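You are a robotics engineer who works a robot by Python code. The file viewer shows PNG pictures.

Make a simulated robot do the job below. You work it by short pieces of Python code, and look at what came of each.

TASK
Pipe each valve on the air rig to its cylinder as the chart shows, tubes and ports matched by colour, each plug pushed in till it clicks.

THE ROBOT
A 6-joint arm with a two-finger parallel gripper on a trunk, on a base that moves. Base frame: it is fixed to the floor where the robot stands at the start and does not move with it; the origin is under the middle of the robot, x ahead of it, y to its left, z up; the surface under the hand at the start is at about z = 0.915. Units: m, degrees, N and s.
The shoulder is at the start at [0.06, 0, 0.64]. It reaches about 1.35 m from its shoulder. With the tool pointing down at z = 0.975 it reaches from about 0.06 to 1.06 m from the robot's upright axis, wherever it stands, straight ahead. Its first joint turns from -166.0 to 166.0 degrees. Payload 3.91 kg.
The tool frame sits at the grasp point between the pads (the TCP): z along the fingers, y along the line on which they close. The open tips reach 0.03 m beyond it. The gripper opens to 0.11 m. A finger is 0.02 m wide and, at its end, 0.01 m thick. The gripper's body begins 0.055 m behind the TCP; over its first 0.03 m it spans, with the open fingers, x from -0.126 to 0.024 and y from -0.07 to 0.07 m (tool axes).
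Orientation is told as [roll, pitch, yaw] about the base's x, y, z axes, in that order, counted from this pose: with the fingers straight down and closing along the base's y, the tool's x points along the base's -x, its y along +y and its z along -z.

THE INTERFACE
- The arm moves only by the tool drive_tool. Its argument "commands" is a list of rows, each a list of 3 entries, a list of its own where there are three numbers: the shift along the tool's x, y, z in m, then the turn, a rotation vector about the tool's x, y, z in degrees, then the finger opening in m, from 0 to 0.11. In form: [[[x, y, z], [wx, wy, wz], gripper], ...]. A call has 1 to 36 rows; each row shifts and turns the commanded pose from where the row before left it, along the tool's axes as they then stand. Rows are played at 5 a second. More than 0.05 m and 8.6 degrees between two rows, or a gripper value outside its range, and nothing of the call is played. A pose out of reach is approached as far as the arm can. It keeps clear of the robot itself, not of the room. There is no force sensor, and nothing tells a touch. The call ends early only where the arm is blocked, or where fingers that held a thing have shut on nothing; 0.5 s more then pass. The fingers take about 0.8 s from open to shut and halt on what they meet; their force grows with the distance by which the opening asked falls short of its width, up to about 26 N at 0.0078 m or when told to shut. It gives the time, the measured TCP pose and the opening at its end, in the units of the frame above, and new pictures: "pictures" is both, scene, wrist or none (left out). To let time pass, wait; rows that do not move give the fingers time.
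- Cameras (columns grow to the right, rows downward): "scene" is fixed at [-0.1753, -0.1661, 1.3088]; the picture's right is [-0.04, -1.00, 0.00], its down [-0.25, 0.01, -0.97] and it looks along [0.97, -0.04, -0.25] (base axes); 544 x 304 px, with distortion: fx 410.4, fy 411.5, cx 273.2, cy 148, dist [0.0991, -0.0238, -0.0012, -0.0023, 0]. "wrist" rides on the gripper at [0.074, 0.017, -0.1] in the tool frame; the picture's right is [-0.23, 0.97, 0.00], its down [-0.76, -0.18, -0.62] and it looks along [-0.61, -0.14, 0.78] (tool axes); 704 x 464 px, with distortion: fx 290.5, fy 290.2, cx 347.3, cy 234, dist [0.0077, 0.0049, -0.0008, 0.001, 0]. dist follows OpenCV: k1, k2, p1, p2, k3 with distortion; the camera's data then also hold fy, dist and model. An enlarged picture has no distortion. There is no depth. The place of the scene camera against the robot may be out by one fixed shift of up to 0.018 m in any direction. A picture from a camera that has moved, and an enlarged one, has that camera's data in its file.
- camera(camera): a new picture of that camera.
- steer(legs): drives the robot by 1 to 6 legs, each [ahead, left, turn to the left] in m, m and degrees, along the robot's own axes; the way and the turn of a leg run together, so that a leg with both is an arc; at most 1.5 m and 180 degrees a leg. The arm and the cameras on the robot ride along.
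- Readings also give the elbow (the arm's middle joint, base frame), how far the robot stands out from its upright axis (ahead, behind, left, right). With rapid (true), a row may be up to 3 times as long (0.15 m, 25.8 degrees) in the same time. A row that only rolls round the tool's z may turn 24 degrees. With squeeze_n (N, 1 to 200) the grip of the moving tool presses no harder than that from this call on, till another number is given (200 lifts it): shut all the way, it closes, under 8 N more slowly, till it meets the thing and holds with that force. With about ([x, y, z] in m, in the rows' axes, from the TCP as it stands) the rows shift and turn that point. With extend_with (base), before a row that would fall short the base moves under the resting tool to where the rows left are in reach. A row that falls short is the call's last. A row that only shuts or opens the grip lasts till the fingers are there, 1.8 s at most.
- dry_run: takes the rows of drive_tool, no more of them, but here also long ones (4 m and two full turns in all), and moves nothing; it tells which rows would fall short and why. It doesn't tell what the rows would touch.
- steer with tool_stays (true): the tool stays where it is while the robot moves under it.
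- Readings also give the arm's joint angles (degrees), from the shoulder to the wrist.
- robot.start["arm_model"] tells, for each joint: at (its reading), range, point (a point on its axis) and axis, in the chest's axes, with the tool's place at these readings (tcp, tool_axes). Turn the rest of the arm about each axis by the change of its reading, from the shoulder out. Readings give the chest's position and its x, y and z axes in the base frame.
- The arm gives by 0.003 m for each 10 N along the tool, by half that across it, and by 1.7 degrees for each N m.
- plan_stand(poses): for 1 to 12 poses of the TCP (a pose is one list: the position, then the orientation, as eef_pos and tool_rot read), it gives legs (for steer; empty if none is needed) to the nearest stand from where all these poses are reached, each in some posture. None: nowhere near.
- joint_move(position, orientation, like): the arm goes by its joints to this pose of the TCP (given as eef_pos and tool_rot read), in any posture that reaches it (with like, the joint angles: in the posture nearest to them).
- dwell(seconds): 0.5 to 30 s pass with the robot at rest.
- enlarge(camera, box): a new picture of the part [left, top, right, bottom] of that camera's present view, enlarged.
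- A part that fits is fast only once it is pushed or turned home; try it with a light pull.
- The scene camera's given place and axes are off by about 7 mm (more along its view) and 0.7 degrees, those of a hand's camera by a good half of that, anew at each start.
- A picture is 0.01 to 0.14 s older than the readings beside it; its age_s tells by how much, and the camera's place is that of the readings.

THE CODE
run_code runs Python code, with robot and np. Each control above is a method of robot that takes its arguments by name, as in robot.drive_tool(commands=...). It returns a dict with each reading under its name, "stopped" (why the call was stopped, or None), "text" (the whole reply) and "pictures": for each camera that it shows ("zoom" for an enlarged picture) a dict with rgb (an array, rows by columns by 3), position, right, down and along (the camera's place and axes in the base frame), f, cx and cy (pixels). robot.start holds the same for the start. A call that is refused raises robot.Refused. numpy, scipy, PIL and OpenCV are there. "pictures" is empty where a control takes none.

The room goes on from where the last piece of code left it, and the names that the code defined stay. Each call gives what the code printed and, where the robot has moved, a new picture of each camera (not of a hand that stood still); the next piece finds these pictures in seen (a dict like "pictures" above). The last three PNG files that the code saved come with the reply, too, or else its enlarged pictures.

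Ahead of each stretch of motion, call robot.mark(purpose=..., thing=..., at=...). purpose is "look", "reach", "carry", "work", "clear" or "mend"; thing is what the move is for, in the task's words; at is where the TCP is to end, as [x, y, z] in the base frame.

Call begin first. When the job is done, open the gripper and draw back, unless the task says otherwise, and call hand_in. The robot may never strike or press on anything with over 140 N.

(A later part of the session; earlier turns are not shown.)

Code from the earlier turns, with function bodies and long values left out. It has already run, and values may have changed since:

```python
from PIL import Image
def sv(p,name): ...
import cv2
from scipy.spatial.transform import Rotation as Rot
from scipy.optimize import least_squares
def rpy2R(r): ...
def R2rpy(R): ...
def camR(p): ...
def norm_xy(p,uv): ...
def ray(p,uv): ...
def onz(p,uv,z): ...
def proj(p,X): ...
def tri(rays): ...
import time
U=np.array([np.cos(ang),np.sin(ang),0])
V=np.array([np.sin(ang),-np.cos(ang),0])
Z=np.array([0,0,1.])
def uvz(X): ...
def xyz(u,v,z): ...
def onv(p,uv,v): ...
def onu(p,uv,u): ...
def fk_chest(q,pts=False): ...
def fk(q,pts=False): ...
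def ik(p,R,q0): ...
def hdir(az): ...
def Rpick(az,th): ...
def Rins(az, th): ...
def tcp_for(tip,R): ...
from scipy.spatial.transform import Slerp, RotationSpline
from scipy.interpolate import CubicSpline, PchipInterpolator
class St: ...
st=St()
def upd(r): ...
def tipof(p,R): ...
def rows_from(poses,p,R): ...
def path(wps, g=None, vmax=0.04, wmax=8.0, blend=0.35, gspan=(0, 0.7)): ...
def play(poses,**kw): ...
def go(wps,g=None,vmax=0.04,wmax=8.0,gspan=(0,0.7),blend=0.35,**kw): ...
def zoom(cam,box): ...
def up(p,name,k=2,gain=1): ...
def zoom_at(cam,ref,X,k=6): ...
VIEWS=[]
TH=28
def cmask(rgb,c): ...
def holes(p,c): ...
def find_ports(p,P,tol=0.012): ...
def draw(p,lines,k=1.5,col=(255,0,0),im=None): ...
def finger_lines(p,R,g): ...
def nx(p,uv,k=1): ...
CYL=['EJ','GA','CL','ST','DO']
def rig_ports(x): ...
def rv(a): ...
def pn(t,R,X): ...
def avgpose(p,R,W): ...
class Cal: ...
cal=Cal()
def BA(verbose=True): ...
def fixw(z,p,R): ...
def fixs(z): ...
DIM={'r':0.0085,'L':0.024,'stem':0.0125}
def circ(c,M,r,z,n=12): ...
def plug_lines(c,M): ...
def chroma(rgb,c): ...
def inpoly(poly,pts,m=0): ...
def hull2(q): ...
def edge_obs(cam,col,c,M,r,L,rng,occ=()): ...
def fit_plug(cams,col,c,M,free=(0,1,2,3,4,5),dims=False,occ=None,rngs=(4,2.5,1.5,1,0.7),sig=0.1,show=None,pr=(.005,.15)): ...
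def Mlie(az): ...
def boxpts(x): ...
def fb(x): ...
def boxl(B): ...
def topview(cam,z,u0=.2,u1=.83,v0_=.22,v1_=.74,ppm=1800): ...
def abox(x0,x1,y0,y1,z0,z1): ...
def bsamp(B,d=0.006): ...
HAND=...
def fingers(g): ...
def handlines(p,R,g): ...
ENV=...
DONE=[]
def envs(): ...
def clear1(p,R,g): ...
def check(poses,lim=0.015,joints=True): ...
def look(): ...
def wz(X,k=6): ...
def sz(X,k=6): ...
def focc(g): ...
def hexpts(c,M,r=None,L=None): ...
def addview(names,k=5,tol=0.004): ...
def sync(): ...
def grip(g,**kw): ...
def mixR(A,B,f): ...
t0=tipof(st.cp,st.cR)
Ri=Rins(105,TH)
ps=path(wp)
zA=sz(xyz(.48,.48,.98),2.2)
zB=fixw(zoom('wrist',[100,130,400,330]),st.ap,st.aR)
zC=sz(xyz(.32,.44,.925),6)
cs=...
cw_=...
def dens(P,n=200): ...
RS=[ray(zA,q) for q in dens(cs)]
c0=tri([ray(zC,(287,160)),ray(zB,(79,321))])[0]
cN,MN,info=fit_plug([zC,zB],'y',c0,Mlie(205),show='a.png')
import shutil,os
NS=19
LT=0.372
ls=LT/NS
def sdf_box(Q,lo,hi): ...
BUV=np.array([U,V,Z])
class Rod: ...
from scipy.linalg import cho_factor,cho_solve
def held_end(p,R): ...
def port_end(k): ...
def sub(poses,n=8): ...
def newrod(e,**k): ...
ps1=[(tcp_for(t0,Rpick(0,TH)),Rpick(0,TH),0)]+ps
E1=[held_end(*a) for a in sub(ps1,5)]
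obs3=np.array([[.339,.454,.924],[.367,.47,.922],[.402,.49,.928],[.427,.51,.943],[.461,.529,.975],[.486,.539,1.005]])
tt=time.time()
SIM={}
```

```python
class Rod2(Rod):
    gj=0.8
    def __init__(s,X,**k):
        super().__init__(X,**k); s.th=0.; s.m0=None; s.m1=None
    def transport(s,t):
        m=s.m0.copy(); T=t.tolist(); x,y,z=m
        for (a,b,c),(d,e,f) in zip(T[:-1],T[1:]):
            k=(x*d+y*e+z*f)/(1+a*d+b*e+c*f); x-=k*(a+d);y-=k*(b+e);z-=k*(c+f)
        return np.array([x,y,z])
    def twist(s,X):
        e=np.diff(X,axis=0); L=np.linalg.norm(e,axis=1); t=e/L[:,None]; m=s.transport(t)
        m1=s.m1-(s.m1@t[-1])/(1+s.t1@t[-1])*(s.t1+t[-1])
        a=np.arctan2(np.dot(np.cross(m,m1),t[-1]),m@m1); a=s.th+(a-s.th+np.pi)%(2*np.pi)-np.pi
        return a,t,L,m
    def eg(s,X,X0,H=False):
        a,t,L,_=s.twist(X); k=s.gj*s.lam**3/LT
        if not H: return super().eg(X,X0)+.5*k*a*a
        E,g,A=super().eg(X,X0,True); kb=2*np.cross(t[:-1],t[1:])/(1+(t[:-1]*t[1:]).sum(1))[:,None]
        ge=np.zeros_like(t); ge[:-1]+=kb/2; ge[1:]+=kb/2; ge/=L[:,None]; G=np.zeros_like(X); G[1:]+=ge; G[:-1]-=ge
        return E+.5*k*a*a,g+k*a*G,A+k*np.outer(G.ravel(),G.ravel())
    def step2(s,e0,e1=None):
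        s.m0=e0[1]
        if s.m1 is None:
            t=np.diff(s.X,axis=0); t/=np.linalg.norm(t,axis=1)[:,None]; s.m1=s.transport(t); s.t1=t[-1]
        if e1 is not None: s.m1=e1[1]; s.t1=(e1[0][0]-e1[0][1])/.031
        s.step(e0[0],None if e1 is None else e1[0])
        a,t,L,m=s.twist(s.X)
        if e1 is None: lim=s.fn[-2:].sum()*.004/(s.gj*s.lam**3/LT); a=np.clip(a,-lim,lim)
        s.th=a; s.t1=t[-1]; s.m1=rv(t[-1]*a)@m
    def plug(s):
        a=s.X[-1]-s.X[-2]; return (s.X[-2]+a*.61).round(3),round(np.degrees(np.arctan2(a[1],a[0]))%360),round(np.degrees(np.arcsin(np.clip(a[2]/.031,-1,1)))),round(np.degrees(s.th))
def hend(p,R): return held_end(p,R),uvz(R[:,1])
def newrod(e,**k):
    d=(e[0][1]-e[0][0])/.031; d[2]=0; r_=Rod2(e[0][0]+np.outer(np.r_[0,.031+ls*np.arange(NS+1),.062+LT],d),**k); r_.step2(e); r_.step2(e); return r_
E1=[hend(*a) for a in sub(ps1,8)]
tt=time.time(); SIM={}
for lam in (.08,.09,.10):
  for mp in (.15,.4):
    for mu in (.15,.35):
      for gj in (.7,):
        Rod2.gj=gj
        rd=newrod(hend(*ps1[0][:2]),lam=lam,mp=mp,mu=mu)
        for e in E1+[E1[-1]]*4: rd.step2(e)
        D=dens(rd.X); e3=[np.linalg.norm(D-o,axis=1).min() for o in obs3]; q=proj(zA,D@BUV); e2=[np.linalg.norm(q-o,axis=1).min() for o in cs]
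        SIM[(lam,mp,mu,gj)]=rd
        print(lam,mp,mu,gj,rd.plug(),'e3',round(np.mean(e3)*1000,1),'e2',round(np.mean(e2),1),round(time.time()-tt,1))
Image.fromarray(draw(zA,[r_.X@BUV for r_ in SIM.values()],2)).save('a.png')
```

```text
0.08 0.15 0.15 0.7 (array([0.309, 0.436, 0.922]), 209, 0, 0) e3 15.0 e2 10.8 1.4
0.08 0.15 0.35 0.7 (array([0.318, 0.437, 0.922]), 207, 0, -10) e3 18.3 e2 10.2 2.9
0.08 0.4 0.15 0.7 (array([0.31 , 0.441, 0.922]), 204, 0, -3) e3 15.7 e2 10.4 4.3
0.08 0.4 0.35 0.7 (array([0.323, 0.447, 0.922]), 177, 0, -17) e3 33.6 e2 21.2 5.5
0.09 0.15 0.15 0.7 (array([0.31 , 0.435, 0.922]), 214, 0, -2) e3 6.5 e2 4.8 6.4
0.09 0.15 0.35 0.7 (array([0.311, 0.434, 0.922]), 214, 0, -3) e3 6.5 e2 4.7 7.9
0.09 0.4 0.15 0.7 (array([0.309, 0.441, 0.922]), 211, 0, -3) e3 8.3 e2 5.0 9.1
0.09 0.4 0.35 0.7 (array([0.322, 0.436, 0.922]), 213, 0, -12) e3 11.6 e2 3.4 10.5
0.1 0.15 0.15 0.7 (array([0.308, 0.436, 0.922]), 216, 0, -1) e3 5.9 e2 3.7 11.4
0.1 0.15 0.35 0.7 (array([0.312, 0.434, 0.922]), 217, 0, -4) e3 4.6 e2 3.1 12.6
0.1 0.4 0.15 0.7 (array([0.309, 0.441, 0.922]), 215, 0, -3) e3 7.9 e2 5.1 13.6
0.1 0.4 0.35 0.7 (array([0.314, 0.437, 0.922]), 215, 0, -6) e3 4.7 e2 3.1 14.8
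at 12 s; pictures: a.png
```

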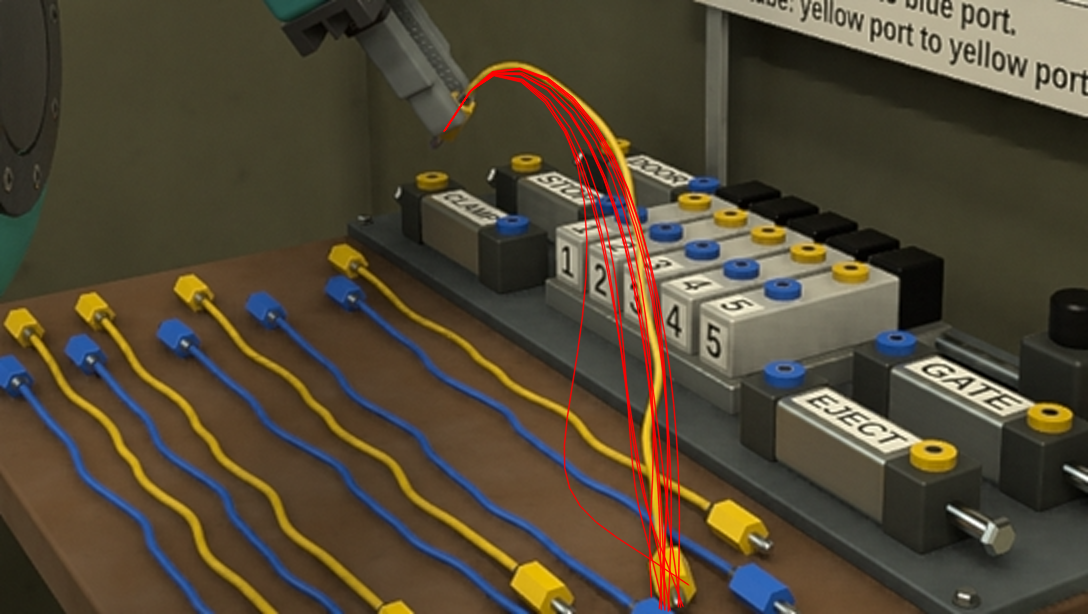

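```python
import copy
for lam,mp,mu in [(.1,.6,.35),(.1,.4,.55),(.1,1.,.25),(.11,.6,.5),(.11,1.,.35),(.11,.3,.8),(.12,1.,.45),(.12,.6,.6)]:
        rd=newrod(hend(*ps1[0][:2]),lam=lam,mp=mp,mu=mu)
        for e in E1+[E1[-1]]*4: rd.step2(e)
        D=dens(rd.X); e3=[np.linalg.norm(D-o,axis=1).min() for o in obs3]; q=proj(zA,D@BUV); e2=[np.linalg.norm(q-o,axis=1).min() for o in cs]
        SIM[(lam,mp,mu)]=rd
        print(lam,mp,mu,rd.plug(),'e3',round(np.mean(e3)*1000,1),'e2',round(np.mean(e2),1))
def sim(rd,poses,start=None,e1=None,n=5,log=None):
    rd=copy.deepcopy(rd); P=sub([start or (st.cp,st.cR,0)]+list(poses),n)
    for i,a in enumerate(P+[P[-1]]*5):
        rd.step2(hend(*a),e1)
        if log is not None and i%n==n-1: log.append((rd.X.copy(),a,rd.plug()))
    return rd
rd0=SIM[(.1,.6,.35)]
for k in ('V5y','V4y','V3y','V1y'):
    tip=xyz(*cal.P[k])+Z*.012
    rd=sim(rd0,path([(tip+Z*.04,Ri),(tip,Ri)])); print(k,rd.plug(),np.linalg.norm(rd.plug()[0][:2]-cal.P[k][:2]),'top',rd.X[:,2].max()); print(rd.X[::2].round(3).T)
```

```text
0.1 0.6 0.35 (array([0.321, 0.437, 0.922]), 215, 0, -12) e3 5.8 e2 3.2
0.1 0.4 0.55 (array([0.326, 0.435, 0.922]), 219, 0, -15) e3 7.9 e2 4.5
0.1 1.0 0.25 (array([0.319, 0.441, 0.922]), 212, 0, -12) e3 6.3 e2 3.2
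0.11 0.6 0.5 (array([0.324, 0.437, 0.922]), 220, 0, -12) e3 9.6 e2 7.1
0.11 1.0 0.35 (array([0.322, 0.44 , 0.922]), 217, 0, -11) e3 9.7 e2 7.2
0.11 0.3 0.8 (array([0.327, 0.435, 0.922]), 223, 0, -13) e3 10.4 e2 7.8
0.12 1.0 0.45 (array([0.322, 0.441, 0.922]), 222, -1, -10) e3 15.3 e2 10.5
0.12 0.6 0.6 (array([0.322, 0.439, 0.922]), 225, -1, -9) e3 15.8 e2 10.4
V5y (array([0.321, 0.435, 0.922]), 221, 0, 14) 0.2423222518050834 top 1.0526393232464275
[[0.445 0.441 0.413 0.378 0.368 0.379 0.396 0.402 0.389 0.364 0.335]
 [0.643 0.643 0.641 0.631 0.616 0.599 0.574 0.539 0.504 0.473 0.447]
 [0.977 1.028 1.053 1.041 1.007 0.975 0.95  0.933 0.924 0.921 0.922]]
V4y (array([0.32 , 0.436, 0.922]), 222, 0, 26) 0.2618655296275119 top 1.0538552845128133
[[0.479 0.476 0.448 0.412 0.393 0.393 0.4   0.402 0.387 0.363 0.335]
 [0.643 0.643 0.642 0.633 0.619 0.6   0.574 0.54  0.505 0.475 0.448]
 [0.977 1.028 1.053 1.046 1.016 0.982 0.954 0.934 0.924 0.921 0.922]]
V3y (array([0.32 , 0.437, 0.922]), 225, 0, 45) 0.28394129899748216 top 1.054104666390414
[[0.514 0.511 0.483 0.446 0.422 0.412 0.408 0.402 0.384 0.36  0.333]
 [0.643 0.643 0.64  0.63  0.616 0.597 0.572 0.541 0.509 0.478 0.45 ]
 [0.977 1.028 1.053 1.048 1.021 0.988 0.958 0.935 0.923 0.921 0.922]]
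V1y (array([0.321, 0.439, 0.922]), 224, 0, 72) 0.3339511931513247 top 1.0460089027658515
[[0.584 0.579 0.549 0.516 0.488 0.463 0.44  0.416 0.391 0.363 0.335]
 [0.644 0.642 0.627 0.609 0.591 0.573 0.553 0.531 0.506 0.479 0.452]
 [0.977 1.027 1.046 1.039 1.019 0.994 0.969 0.948 0.932 0.924 0.922]]
at 12 s; pictures: none, as the robot has not moved
```

```python
def seat_pose(k,az,h=0.0):
    # tool pose that puts the held plug upright with its front face h above the port
    th=np.degrees(np.arctan2(st.hM[2,2],st.hM[0,2])); R=Rins(az,th)
    p=xyz(*cal.P[k])+Z*(DIM['L']/2+h)-R@st.hc
    return tipof(p,R),R
sync()
ps=path([seat_pose('V5y',105,.05),seat_pose('V5y',105,.022)],vmax=.035)
if check(ps):
    rd=sim(SIM[(.1,1.,.25)],ps); print(rd.plug())
    r=play(ps); look()
    X=xyz(*cal.P['V5y'])+Z*.02
    a=wz(X,3.2); b=sz(X)
    c=st.ap+st.aR@st.hc; M=st.aR@st.hM
    def port_lines(k): return [circ(xyz(*cal.P[k]),np.eye(3),r_,0,24) for r_ in (.003,.0105)]
    Image.fromarray(draw(a,plug_lines(c,M)+port_lines('V5y'),2)[::-1,::-1]).save('a.png')
    Image.fromarray(draw(b,plug_lines(c,M)+port_lines('V5y'),2.5)).save('b.png')
    up(sz(xyz(.42,.52,.98),2.2),'c.png')
```

```text
rows 9 near: {}
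 q min [  0.   2.  82. -67.  58.  91.] max [ 12.  10. 104. -32.  81. 109.] step [2. 1. 3. 5. 4. 4.]
(array([0.318, 0.44 , 0.922]), 219, 0, 44)
t 14.4 tip [0.4428 0.6456 1.0151] err mm [-1.1  0.8  1.4] rot err [ 0.05 -0.    0.19] gap 0.0144 q [12.5, 1.9, 0.0, 103.8, -66.6, 58.2, 92.3]
at 15 s; pictures: scene, wrist, a.png, b.png, c.png
```

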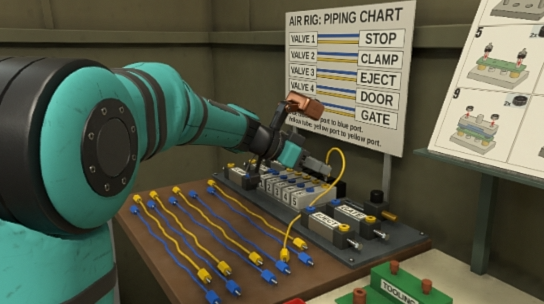

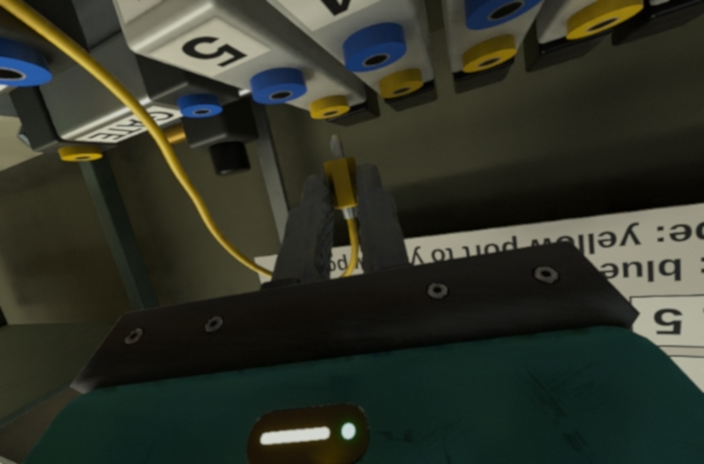

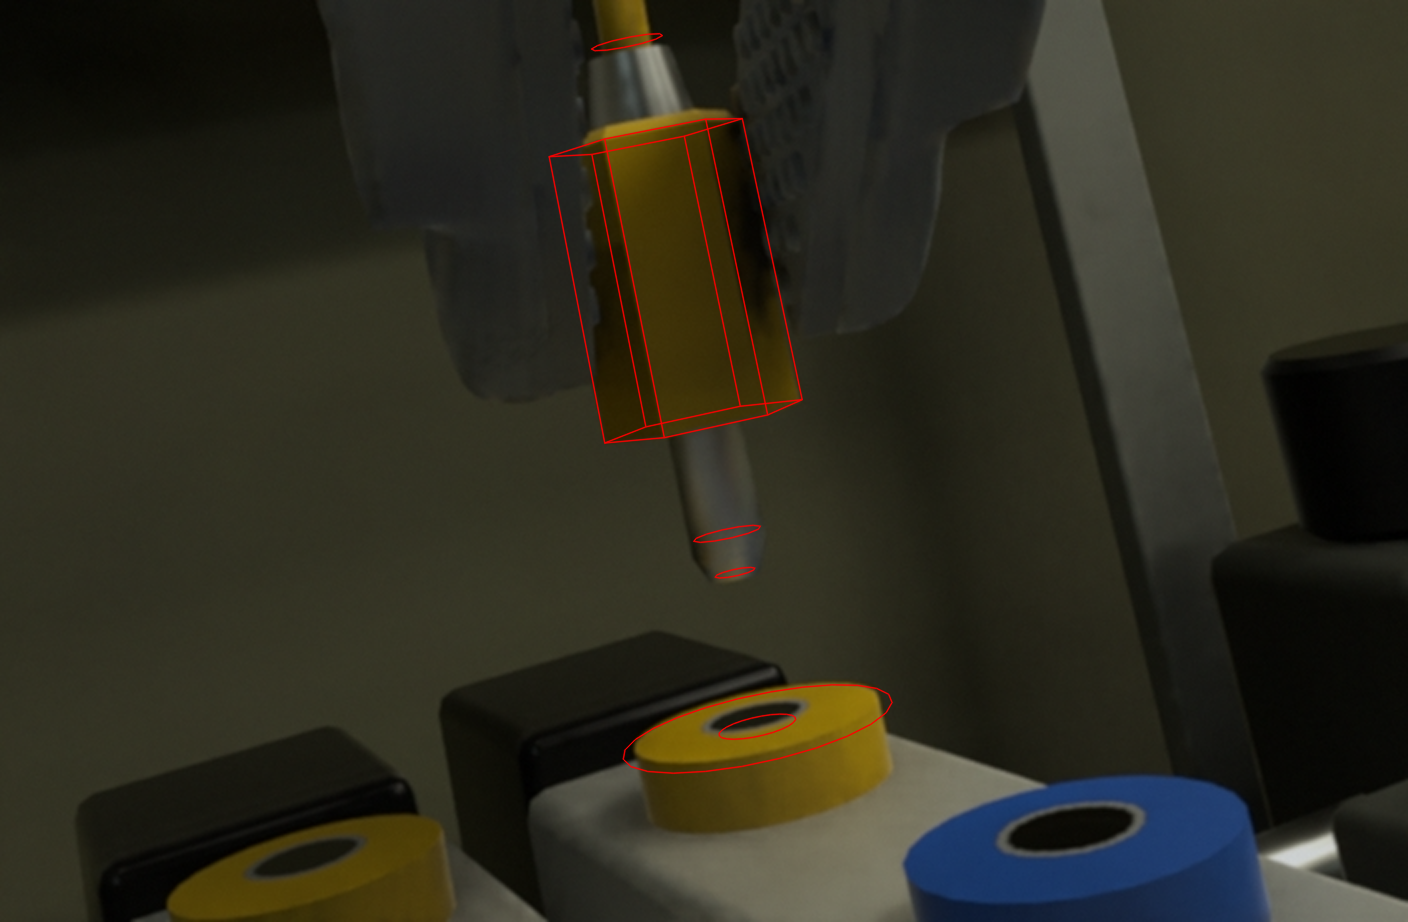

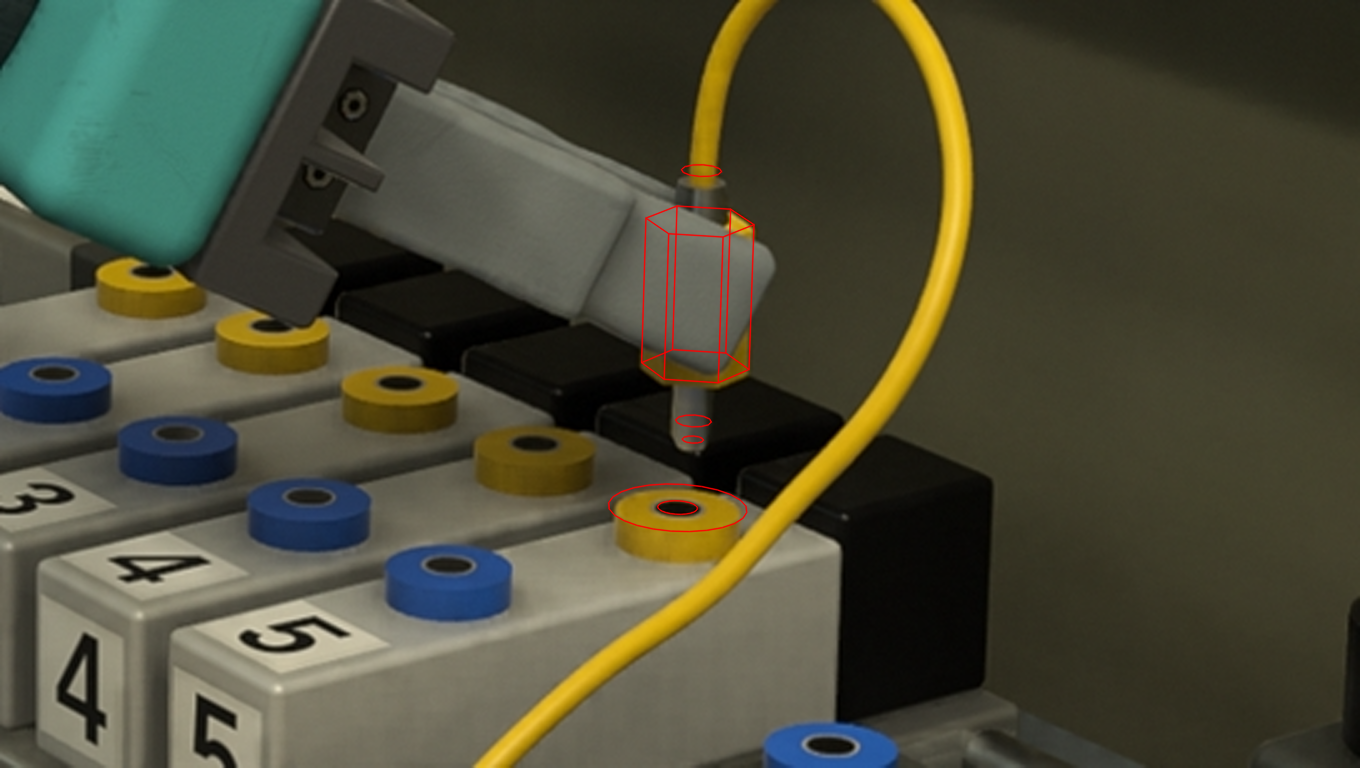

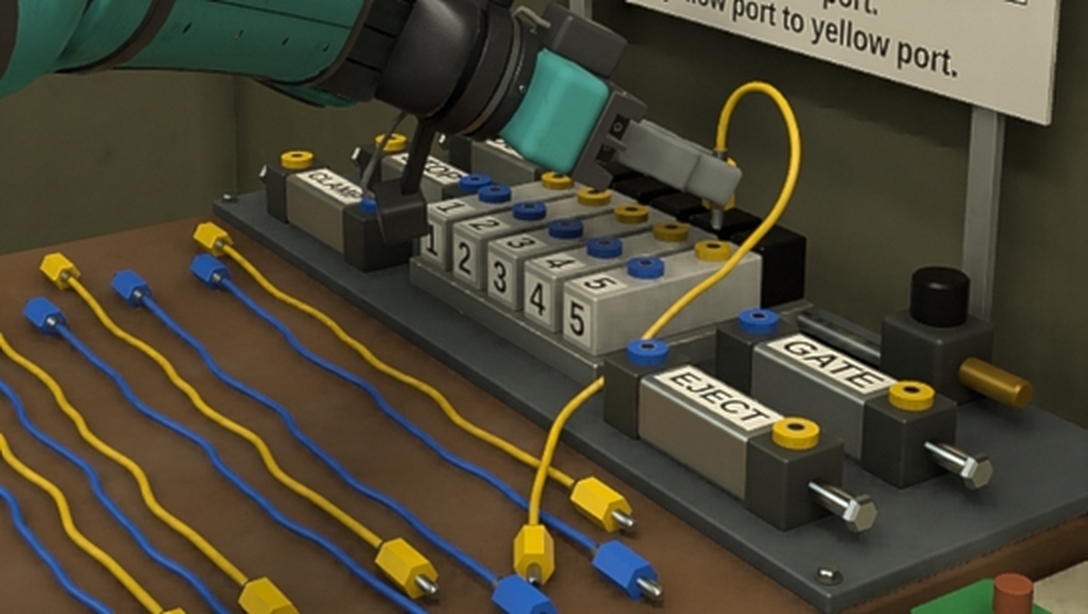

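```python
def cmask(rgb,c):
    f=cv2.GaussianBlur(rgb.astype(np.float32),(0,0),0.7)+4; R_,G,B=f[...,0],f[...,1],f[...,2]
    if c=='y': return (B<0.48*G)&(G>0.66*R_)&(G<0.93*R_)&(R_>36)
    return (B>1.55*R_)&(B>1.25*G)&(B>28)
addview(['V5y','V5b','V4y','V4b','V3y','GAb']); BA(); st.ap,st.aR=cal.TP[-1]; st.Wf=fixw(st.W,st.ap,st.aR)
DIM['stem']=0.012
def port_lines(k): return [circ(xyz(*cal.P[k]),np.eye(3),r_,0,24) for r_ in (.0035,.0097)]
def stem_off(k):
    c=st.ap+st.aR@st.hc; M=st.aR@st.hM
    o=(uvz(c+M[:,2]*(DIM['L']/2+DIM['stem']))-cal.P[k])*1000; print('stem tip off',o.round(2),'axis',uvz(M[:,2]).round(3)); return o
stem_off('V5y')
def locate(names,k=4):
    obs={}
    for n in names:
        if n in obs or n in DONE: continue
        z=wz(xyz(*cal.P[n]),k)
        for kk,(uv,sz_) in find_ports(z,cal.P,.004).items():
            if kk not in DONE and sz_[1]>0.0072: obs[kk]=norm_xy(z,uv)[0]
    if obs:
        def f(x):
            p=st.ap+x[:3];R=rv(x[3:])@st.aR
            return np.r_[x[:3]/.0006,x[3:]/.002,np.concatenate([(pn(p+R@cal.ht,R@cal.hR,xyz(*cal.P[k_]))-o)/.0008 for k_,o in obs.items()])]
        s_=least_squares(f,np.zeros(6),x_scale=.001,loss='soft_l1',f_scale=2); x=s_.x
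        VIEWS.append({'p':st.p.copy(),'R':st.R.copy(),'full':{a:b for a,b in st.W.items() if a!='rgb'},'obs':obs})
        st.ap=st.ap+x[:3]; st.aR=rv(x[3:])@st.aR; st.Wf=fixw(st.W,st.ap,st.aR)
        print('located by',list(obs),'shift',(uvz(x[:3])*1000).round(2),np.degrees(x[3:]).round(2),'max res',np.abs(s_.fun[6:]).max().round(1))
    else: print('no ports seen')
def near_ports(k,n=6): return [q for q in sorted(cal.P,key=lambda q:np.linalg.norm(cal.P[q]-cal.P[k])) if q not in DONE][:n]
def show_port(k,name='a.png',lines=True,h=.014):
    X=xyz(*cal.P[k])+Z*h; a=wz(X,3.4); b=sz(X); c=st.ap+st.aR@st.hc; M=st.aR@st.hM
    L=[circ(c,M,.0017,.024),circ(c,M,.003,.021),hexpts(c,M)[[6,7,8,9,10,11,6]]]+port_lines(k) if lines else []
    a2=dict(a); a2['rgb']=(255*(a['rgb']/255.)**.7).astype(np.uint8)
    A=draw(a2,L,1.6)[::-1,::-1]; B=draw(b,L,2.4); H=min(len(A),len(B))
    x=int(np.clip(A.shape[1]-proj(a,X)[0][0]*1.6,340,A.shape[1]-340))
    Image.fromarray(np.hstack([A[:H,x-340:x+340],B[:H,300:1000]])).save(name); st.za,st.zb=a,b
sync(); tip,R=seat_pose('V5y',105,.0135)
robot.mark(purpose='work',thing='push the yellow plug into valve 5 yellow port',at=tcp_for(*seat_pose('V5y',105,0)).tolist())
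r=play(path([(tip,R)],vmax=.01)); look(); locate(near_ports('V5y')); stem_off('V5y'); show_port('V5y')
```

```text
ports seen {'V5y': array([-0.04, -0.74]), 'V5b': array([-0.12, -0.81]), 'V4y': array([ 0.08, -0.88]), 'V4b': array([ 0.04, -0.97]), 'V3y': array([ 0.28, -0.93]), 'GAb': array([-0.13, -1.19])}
HE [-1.0714  0.6646 -3.536 ] [-0.2448 -0.2035 -0.1709] sd [0.2683 0.2829 0.3555] [0.0812 0.0836 0.0762]
SC [ 5.8514 -4.7629 -4.9947] [ 0.225   0.4288 -0.1142] pad 0.0009317479374787073
rig [ 0.008   0.5146  0.6002  0.9783  0.9643  0.0349  0.0439  0.1019  0.1289 -0.0439  0.0679] dev [-0.0162 -0.0049  0.0117 -0.0384 -0.0104  0.0056 -0.0135  0.0369  0.0194  0.0007] sd [1.3744 0.3062 0.3419 0.3693 0.384 ]
{'prior': (0.39, 0.9), 'pose': (0.48, 1.0), 'fing': (0.48, 1.3), 'scene': (0.3, 0.9), 'stool': (0.51, 1.4), 'wrist': (0.28, 0.9)}
stem tip off [-1.22  1.37 10.29] axis [ 0.003  0.002 -1.   ]
t 15.8 tip [0.4457 0.6445 1.0054] err mm [ 1.7 -0.2 -0. ] rot err [-0.19  0.2  -0.42] gap 0.0144 q [12.3, 2.1, 0.0, 104.4, -66.8, 57.9, 92.5]
located by ['V4y', 'V5y', 'V4b', 'V5b', 'GAb', 'V3y', 'V3b'] shift [-0.57 -0.15 -0.37] [-0.05  0.04  0.05] max res 0.6
stem tip off [ 1.05 -0.55  2.02] axis [-0.005 -0.004 -1.   ]
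at 16 s; pictures: scene, wrist, a.png
```

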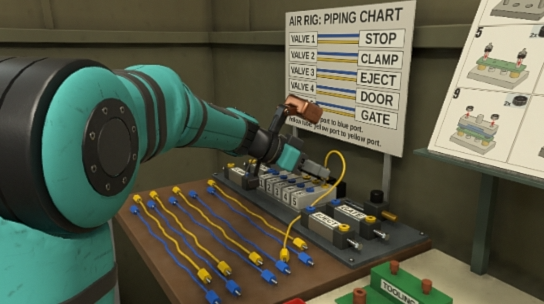

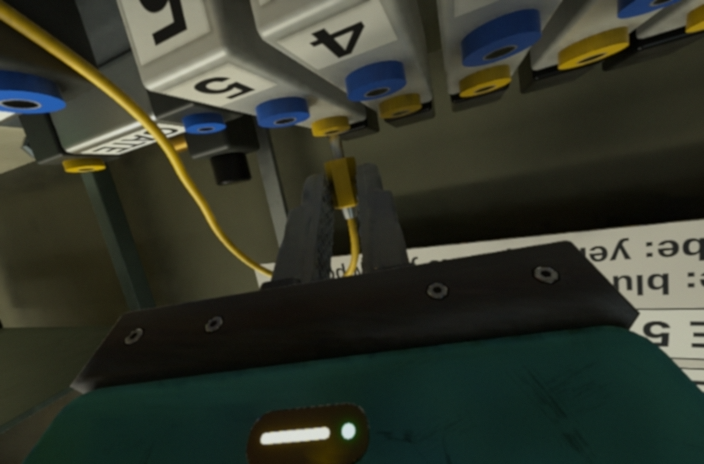

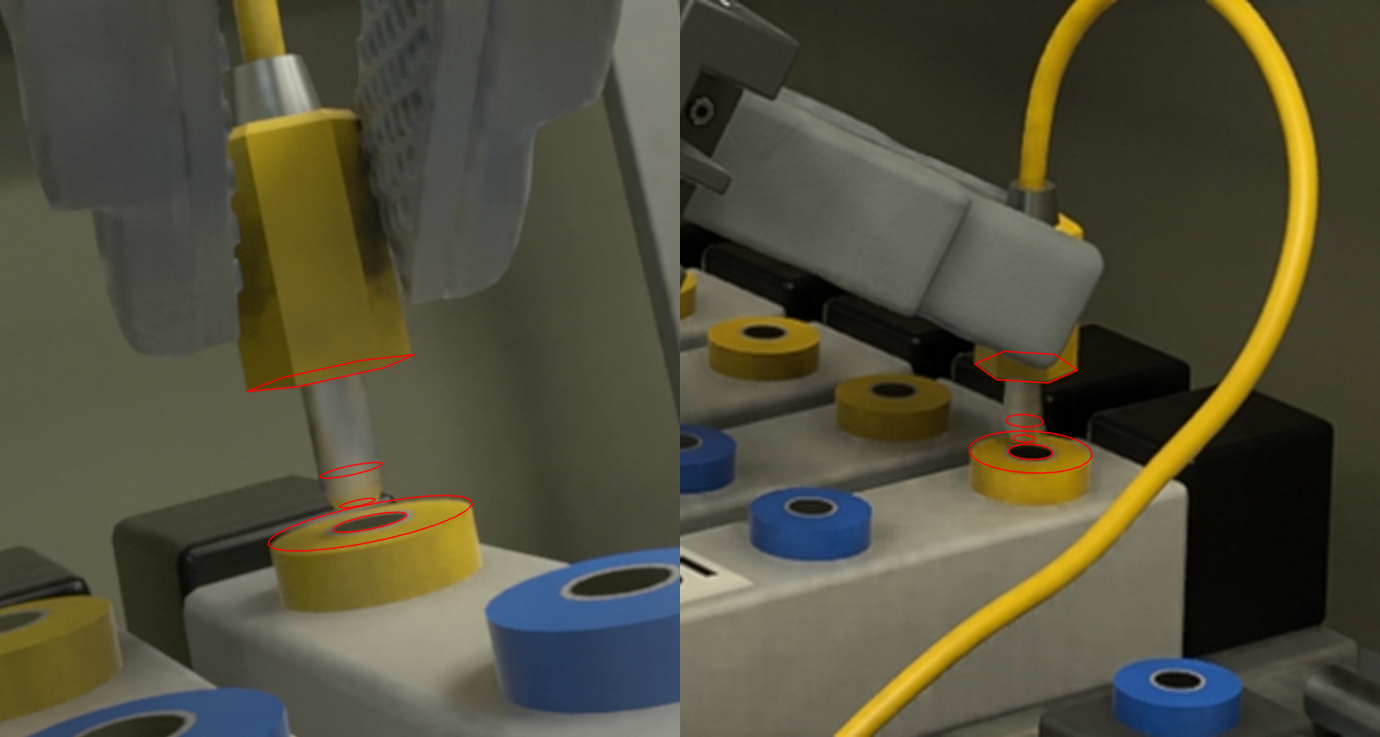

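```python
def push(k,o,over=.002,gain=.7):
    # o: stem tip offset from the hole in mm
    d=-xyz(o[0],o[1],0)/1000*gain; z0=o[2]/1000; zs=[z for z in (.002,-.0015,-.005,-.009,-.012) if z<z0-.001]+[-.012-over]
    ps=[(st.cp+d+Z*(z-z0),st.cR,0.) for z in zs]
    return play(ps)
o=stem_off('V5y'); sync(); r=push('V5y',o); look(); locate(near_ports('V5y')[1:]); stem_off('V5y'); show_port('V5y')
```

```text
stem tip off [ 1.05 -0.55  2.02] axis [-0.005 -0.004 -1.   ]
t 17.1 tip [0.4438 0.6445 0.9918] err mm [-0.6 -0.3  1.9] rot err [-0.03 -0.63 -0.02] gap 0.0144 q [12.3, 2.4, 0.0, 105.9, -68.6, 57.3, 94.8]
located by ['GAb'] shift [ 0.05  0.02 -0.14] [ 0.   -0.01  0.  ] max res 0.0
stem tip off [  0.13  -0.11 -12.33] axis [-0.008  0.008 -1.   ]
at 17 s; pictures: scene, wrist, a.png
```

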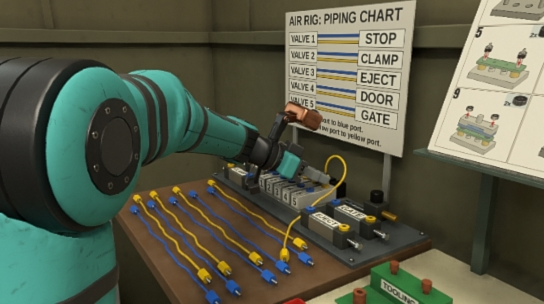

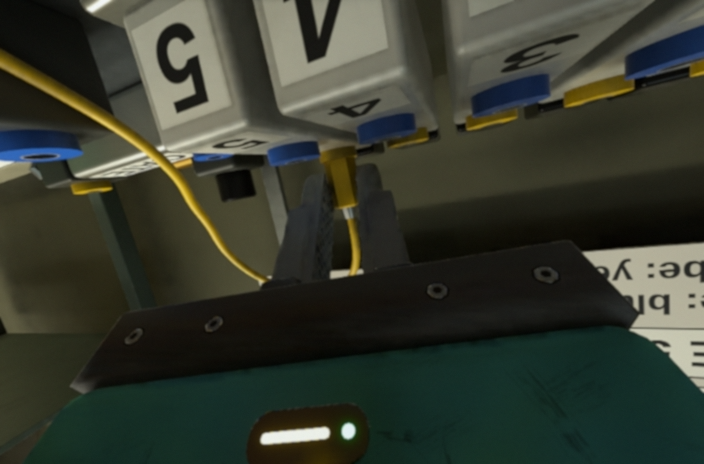

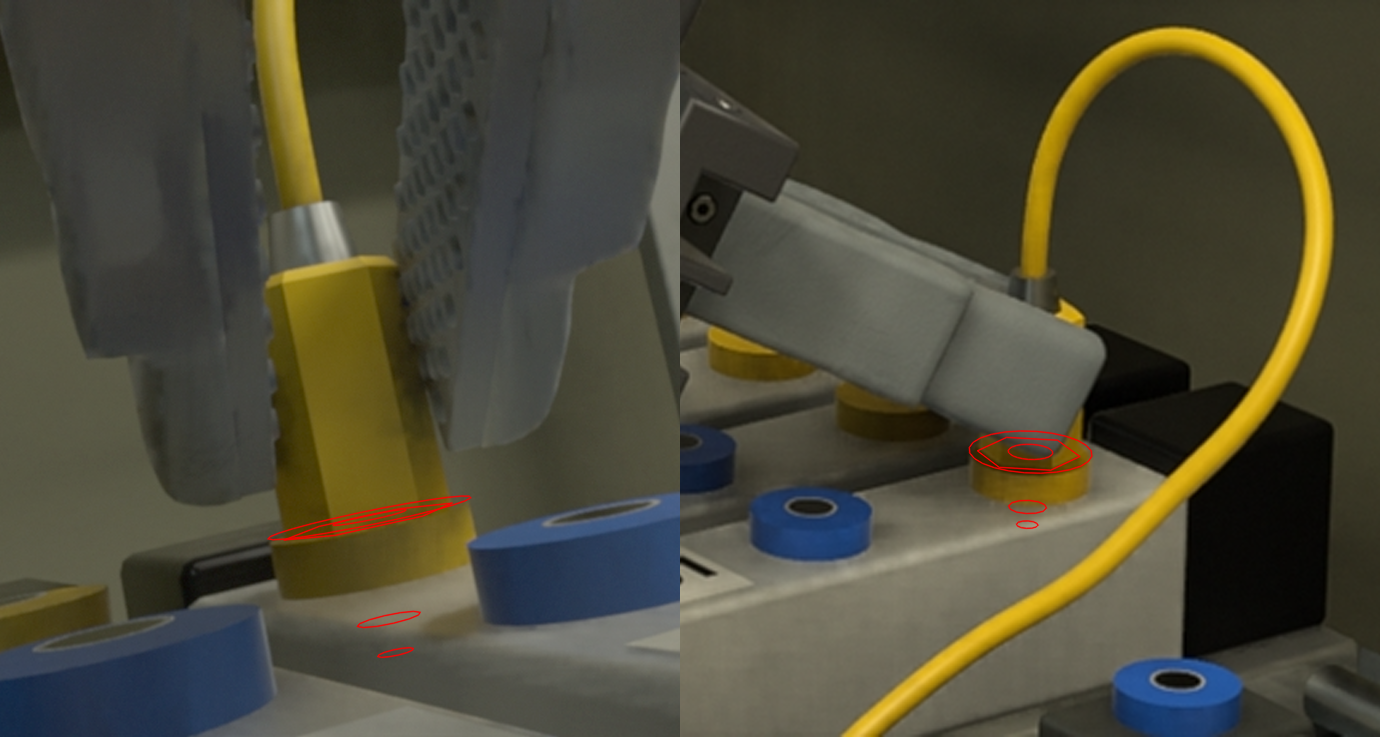

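```python
def seat_pic():
    z=zoom('wrist',[282,128,399,205]); return (255*(z['rgb']/255.)**.6).astype(np.uint8)[::-1,::-1]
pa=seat_pic()
robot.mark(purpose='work',thing='light pull on the yellow plug in valve 5',at=(st.cp+Z*.003).tolist())
r=play([(st.cp+Z*.0032,st.cR,0.)]); look(); stem_off('V5y'); pb=seat_pic()
Image.fromarray(np.hstack([pa,pb])).save('a.png')
```

```text
t 17.7 tip [0.4437 0.6446 0.9918] err mm [-0.8 -0.1 -1.3] rot err [ 0.16 -0.13  0.02] gap 0.0144 q [12.3, 2.4, 0.0, 105.7, -68.0, 57.3, 94.3]
stem tip off [  0.03   0.21 -12.57] axis [-0.006 -0.001 -1.   ]
at 18 s; pictures: scene, wrist, a.png
```

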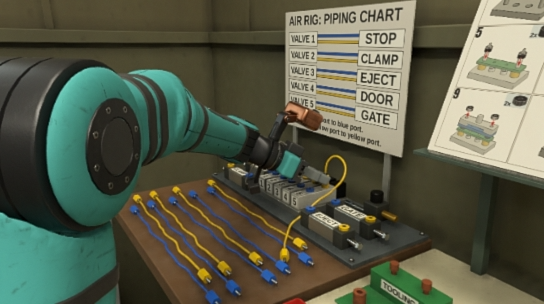

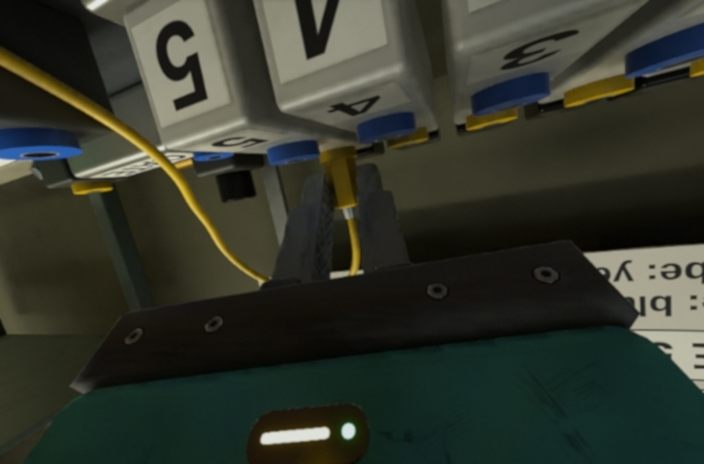

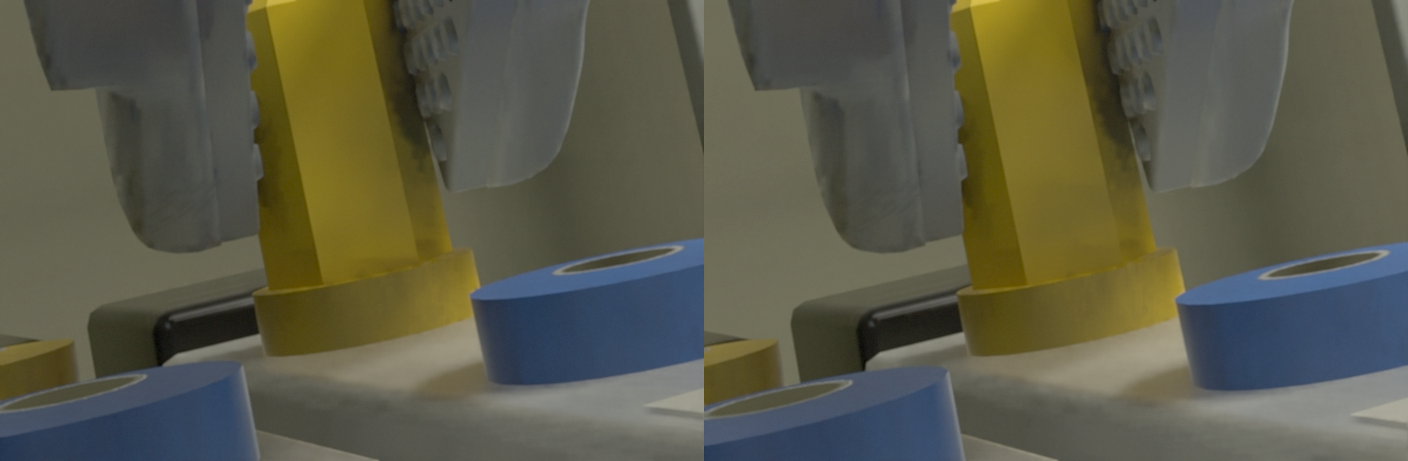

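```python
r=play([(st.cp+Z*.0014,st.cR,0.)]); look(); stem_off('V5y'); pc=seat_pic()
Image.fromarray(np.hstack([pa,pc])).save('a.png')
zC=sz(xyz(.33,.45,.925),6); up(zC,'c.png')
cN2,MN2,info=fit_plug([zC],'y',cN,MN,free=(0,1,5)); print(uvz(cN2),uvz(MN2.T),info)
up(sz(xyz(.42,.52,.98),2.2),'b.png')
```

```text
t 18.2 tip [0.4437 0.6447 0.9918] err mm [-0.8 -0.1 -2.7] rot err [0.16 0.07 0.02] gap 0.0144 q [12.4, 2.4, 0.0, 105.6, -67.7, 57.3, 94.0]
stem tip off [  0.06  -0.09 -11.73] axis [-0.007 -0.005 -1.   ]
[0.3202 0.445  0.9218] [[-0.5585  0.8293  0.0165]
 [ 0.0078 -0.0147  0.9999]
 [-0.8295 -0.5585 -0.0017]] {'n': [48], 'med': 0.25, 'inl': 0.96, 'r': np.float64(0.0081), 'L': np.float64(0.024), 'sd': array([0.09, 0.02, 2.41])}
at 18 s; pictures: scene, wrist, a.png, c.png, b.png
```

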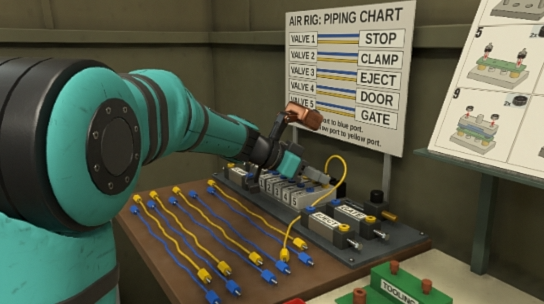

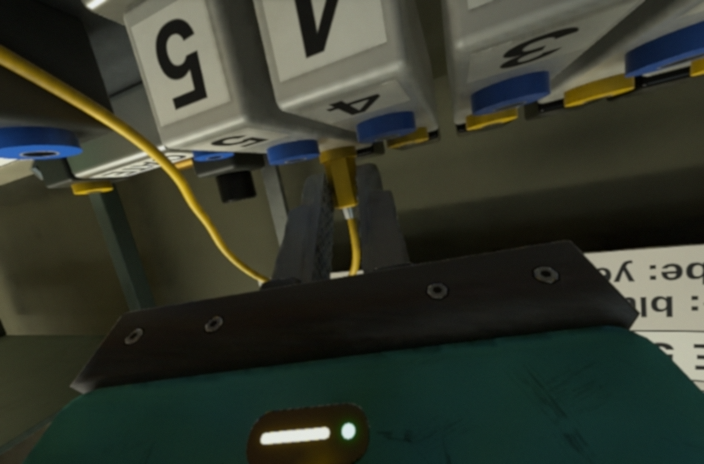

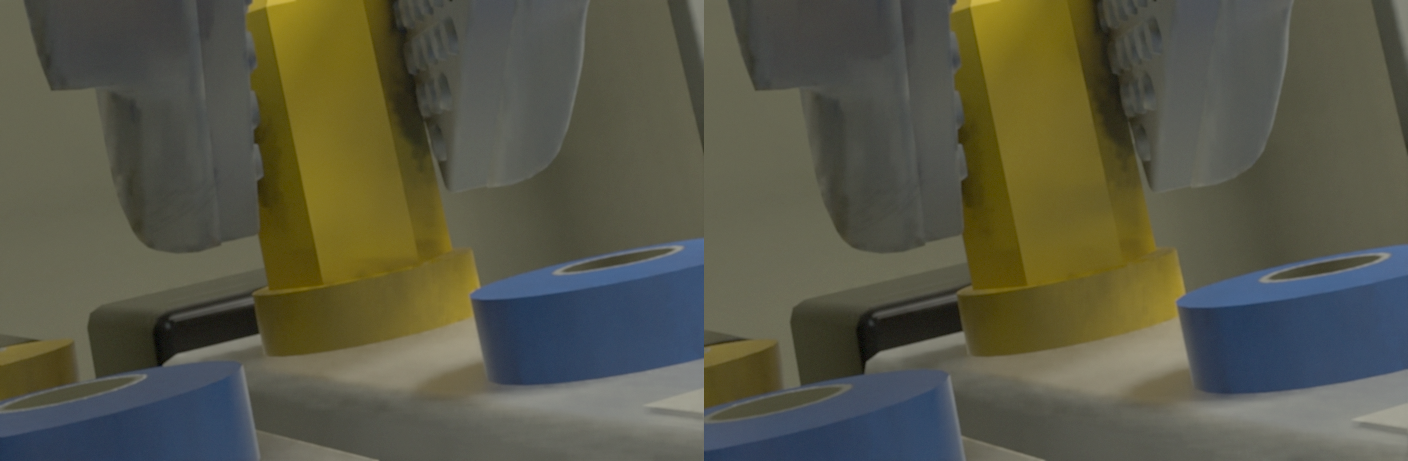

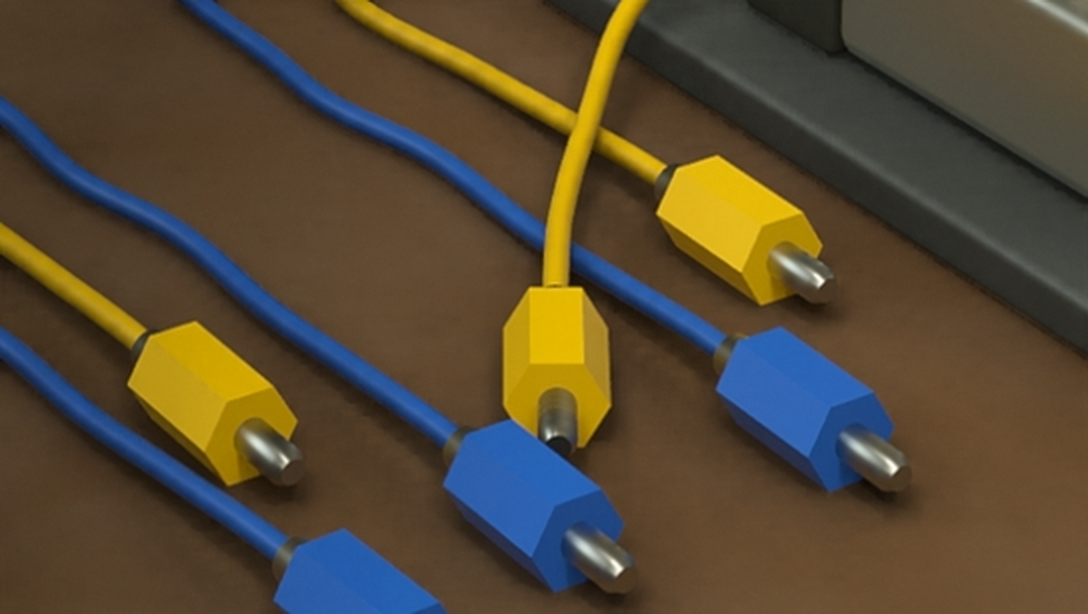

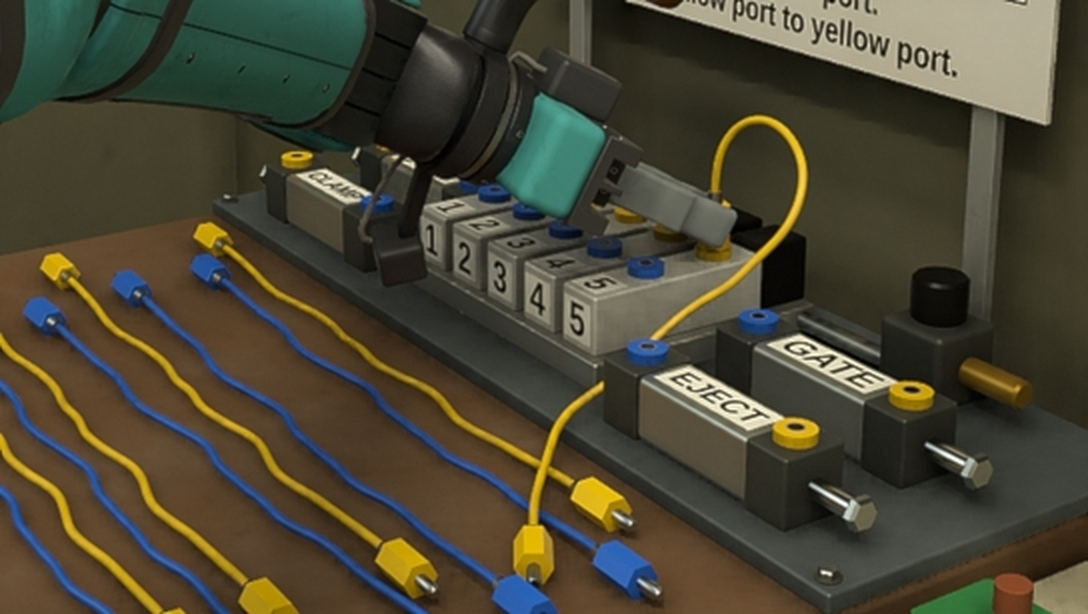

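```python
from scipy.spatial import cKDTree
rd=sim(rd,[(st.ap,st.aR,0)],start=ps[-1]); print(rd.plug())
TUBES={'V5y':rd.X.copy()}; ENDS={'V5y':(port_end('V5y'),uvz(st.aR[:,1])*[1,1,0])}; DONE.append('V5y')
def tcheck(poses,lim=.012,T=None):
    worst={}; K={k:cKDTree(dens(X[1:-1],150)) for k,X in (T or TUBES).items()}
    for i,(p,R,g) in enumerate(poses):
        H=dict(HAND); H['fing']=np.vstack([bsamp(B,.005) for B in fingers(max(g,.0145))])
        for hn,pts in H.items():
            Q=uvz(p+pts@R.T)
            for k,t in K.items():
                d=t.query(Q,distance_upper_bound=lim+.002)[0].min()-.002
                if d<lim: worst.setdefault(hn+'/'+k,[]).append((i,int(round(d*1000))))
    print('tubes:',worst)
sync(); t0=tipof(st.cp,st.cR); Rp=Rpick(213,TH); tipN=cN2.copy(); tipN[2]=.9207
print({k:round(v*1000,1) for k,v in clear1(tcp_for(tipN,Rp),Rp,.023).items() if v<.025})
st.g=.024
ps=path([(t0-hdir(105)*.05+Z*.012,st.cR),(xyz(.40,.50,1.015),mixR(st.cR,Rp,.35)),(tipN+Z*.06,mixR(st.cR,Rp,.93)),(tipN+Z*.022,Rp)])
ok=check(ps); tcheck(ps)
zA=sz(xyz(.42,.52,.98),2.2); Image.fromarray(draw(zA,[rd.X@BUV]+handlines(tcp_for(tipN,Rp),Rp,.023),2)).save('b.png')
```

```text
(array([0.319, 0.44 , 0.922]), 218, 0, 47)
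{('copper', 'table'): np.float64(18.6), ('copper', 'plate'): np.float64(9.5), ('copper', 'valves'): np.float64(19.8), ('fing', 'table'): np.float64(1.0)}
rows 17 near: {'fing/valves': (12.4, 0), 'fing/vports': (6.4, 0), 'fing/plugV5y': (1.9, 0)}
 q min [  9.  -8. 101. -68.  57. -20.] max [ 22.   2. 107.  -9. 103.  94.] step [ 2.  2.  1.  7.  4. 11.]
tubes: {}
at 18 s; pictures: b.png
```

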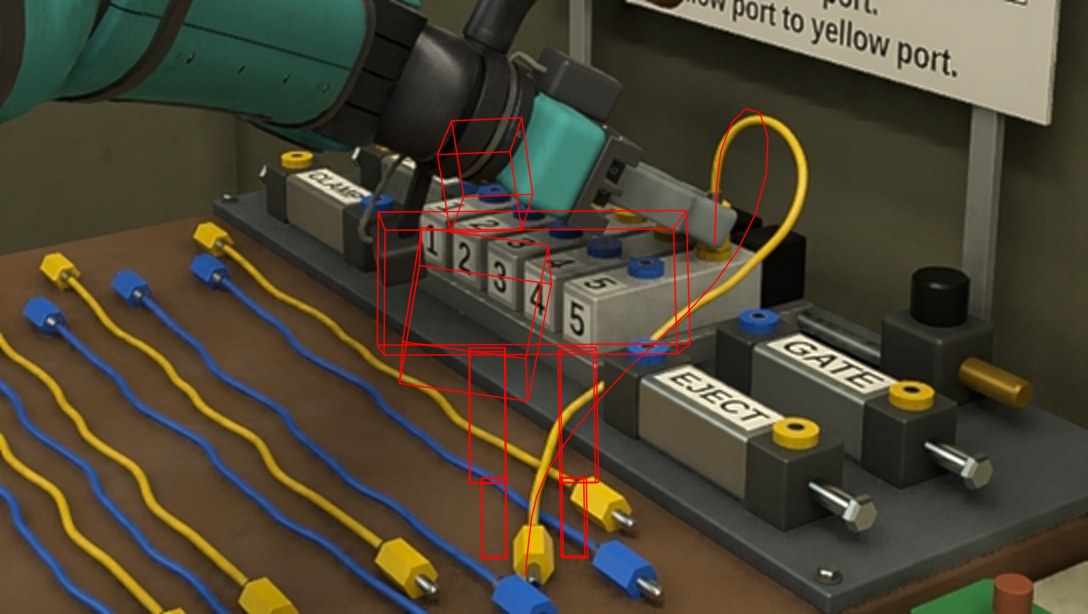

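```python
robot.mark(purpose='clear',thing='yellow plug in valve 5',at=st.cp.tolist())
grip(.024)
robot.mark(purpose='reach',thing='other plug of the yellow tube',at=tcp_for(tipN,Rp).tolist())
r=play(ps)
def see_plug(col,c,M,free=(0,1,5),scene=True,rngs=(4,2.5,1.5,1,0.7)):
    look(); a=wz(c,4.5); b=sz(c); oc=focc(st.last['finger_gap'])
    c1,M1,info=fit_plug([a],col,c,M,free=free,occ=[oc],rngs=rngs,show=None if scene else 'a.png'); ax=uvz(M1[:,2]); print('wrist',uvz(c1),'az',np.degrees(np.arctan2(ax[1],ax[0])).round(1)%360,info['n'],info['med'],info['inl'])
    if scene:
        c2,M2,info=fit_plug([a,b],col,c1,M1,occ=[oc,oc],show='a.png'); print('both',uvz(c2),uvz(M2[:,2]),info['n'],info['med'],info['inl'])
    print('tip now',uvz(tipof(st.ap,st.aR)))
    return c1,M1,np.degrees(np.arctan2(ax[1],ax[0]))%360
c,M,az=see_plug('y',cN2,Mlie(214))
```

```text
t 19.0 tip [0.4448 0.6441 0.9924] err mm [ 0.5 -0.7  0.2] rot err [-0.25 -0.    0.39] gap 0.0235 q [12.3, 2.3, 0.0, 105.6, -67.5, 57.3, 94.2]
t 23.0 tip [0.3217 0.4442 0.9417] err mm [ 1.5 -0.8 -1. ] rot err [-0.15 -0.2  -0.09] gap 0.0235 q [22.2, 0.4, 0.0, 102.8, -9.2, 102.9, -19.8]
wrist [0.3211 0.4447 0.9218] az 214.0 [57] 0.36 1.0
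both [0.321  0.4448 0.9204] [-0.8292 -0.559  -0.005 ] [57, 35] 0.33 0.77
tip now [0.323  0.4448 0.9418]
at 23 s; pictures: scene, wrist, a.png
```

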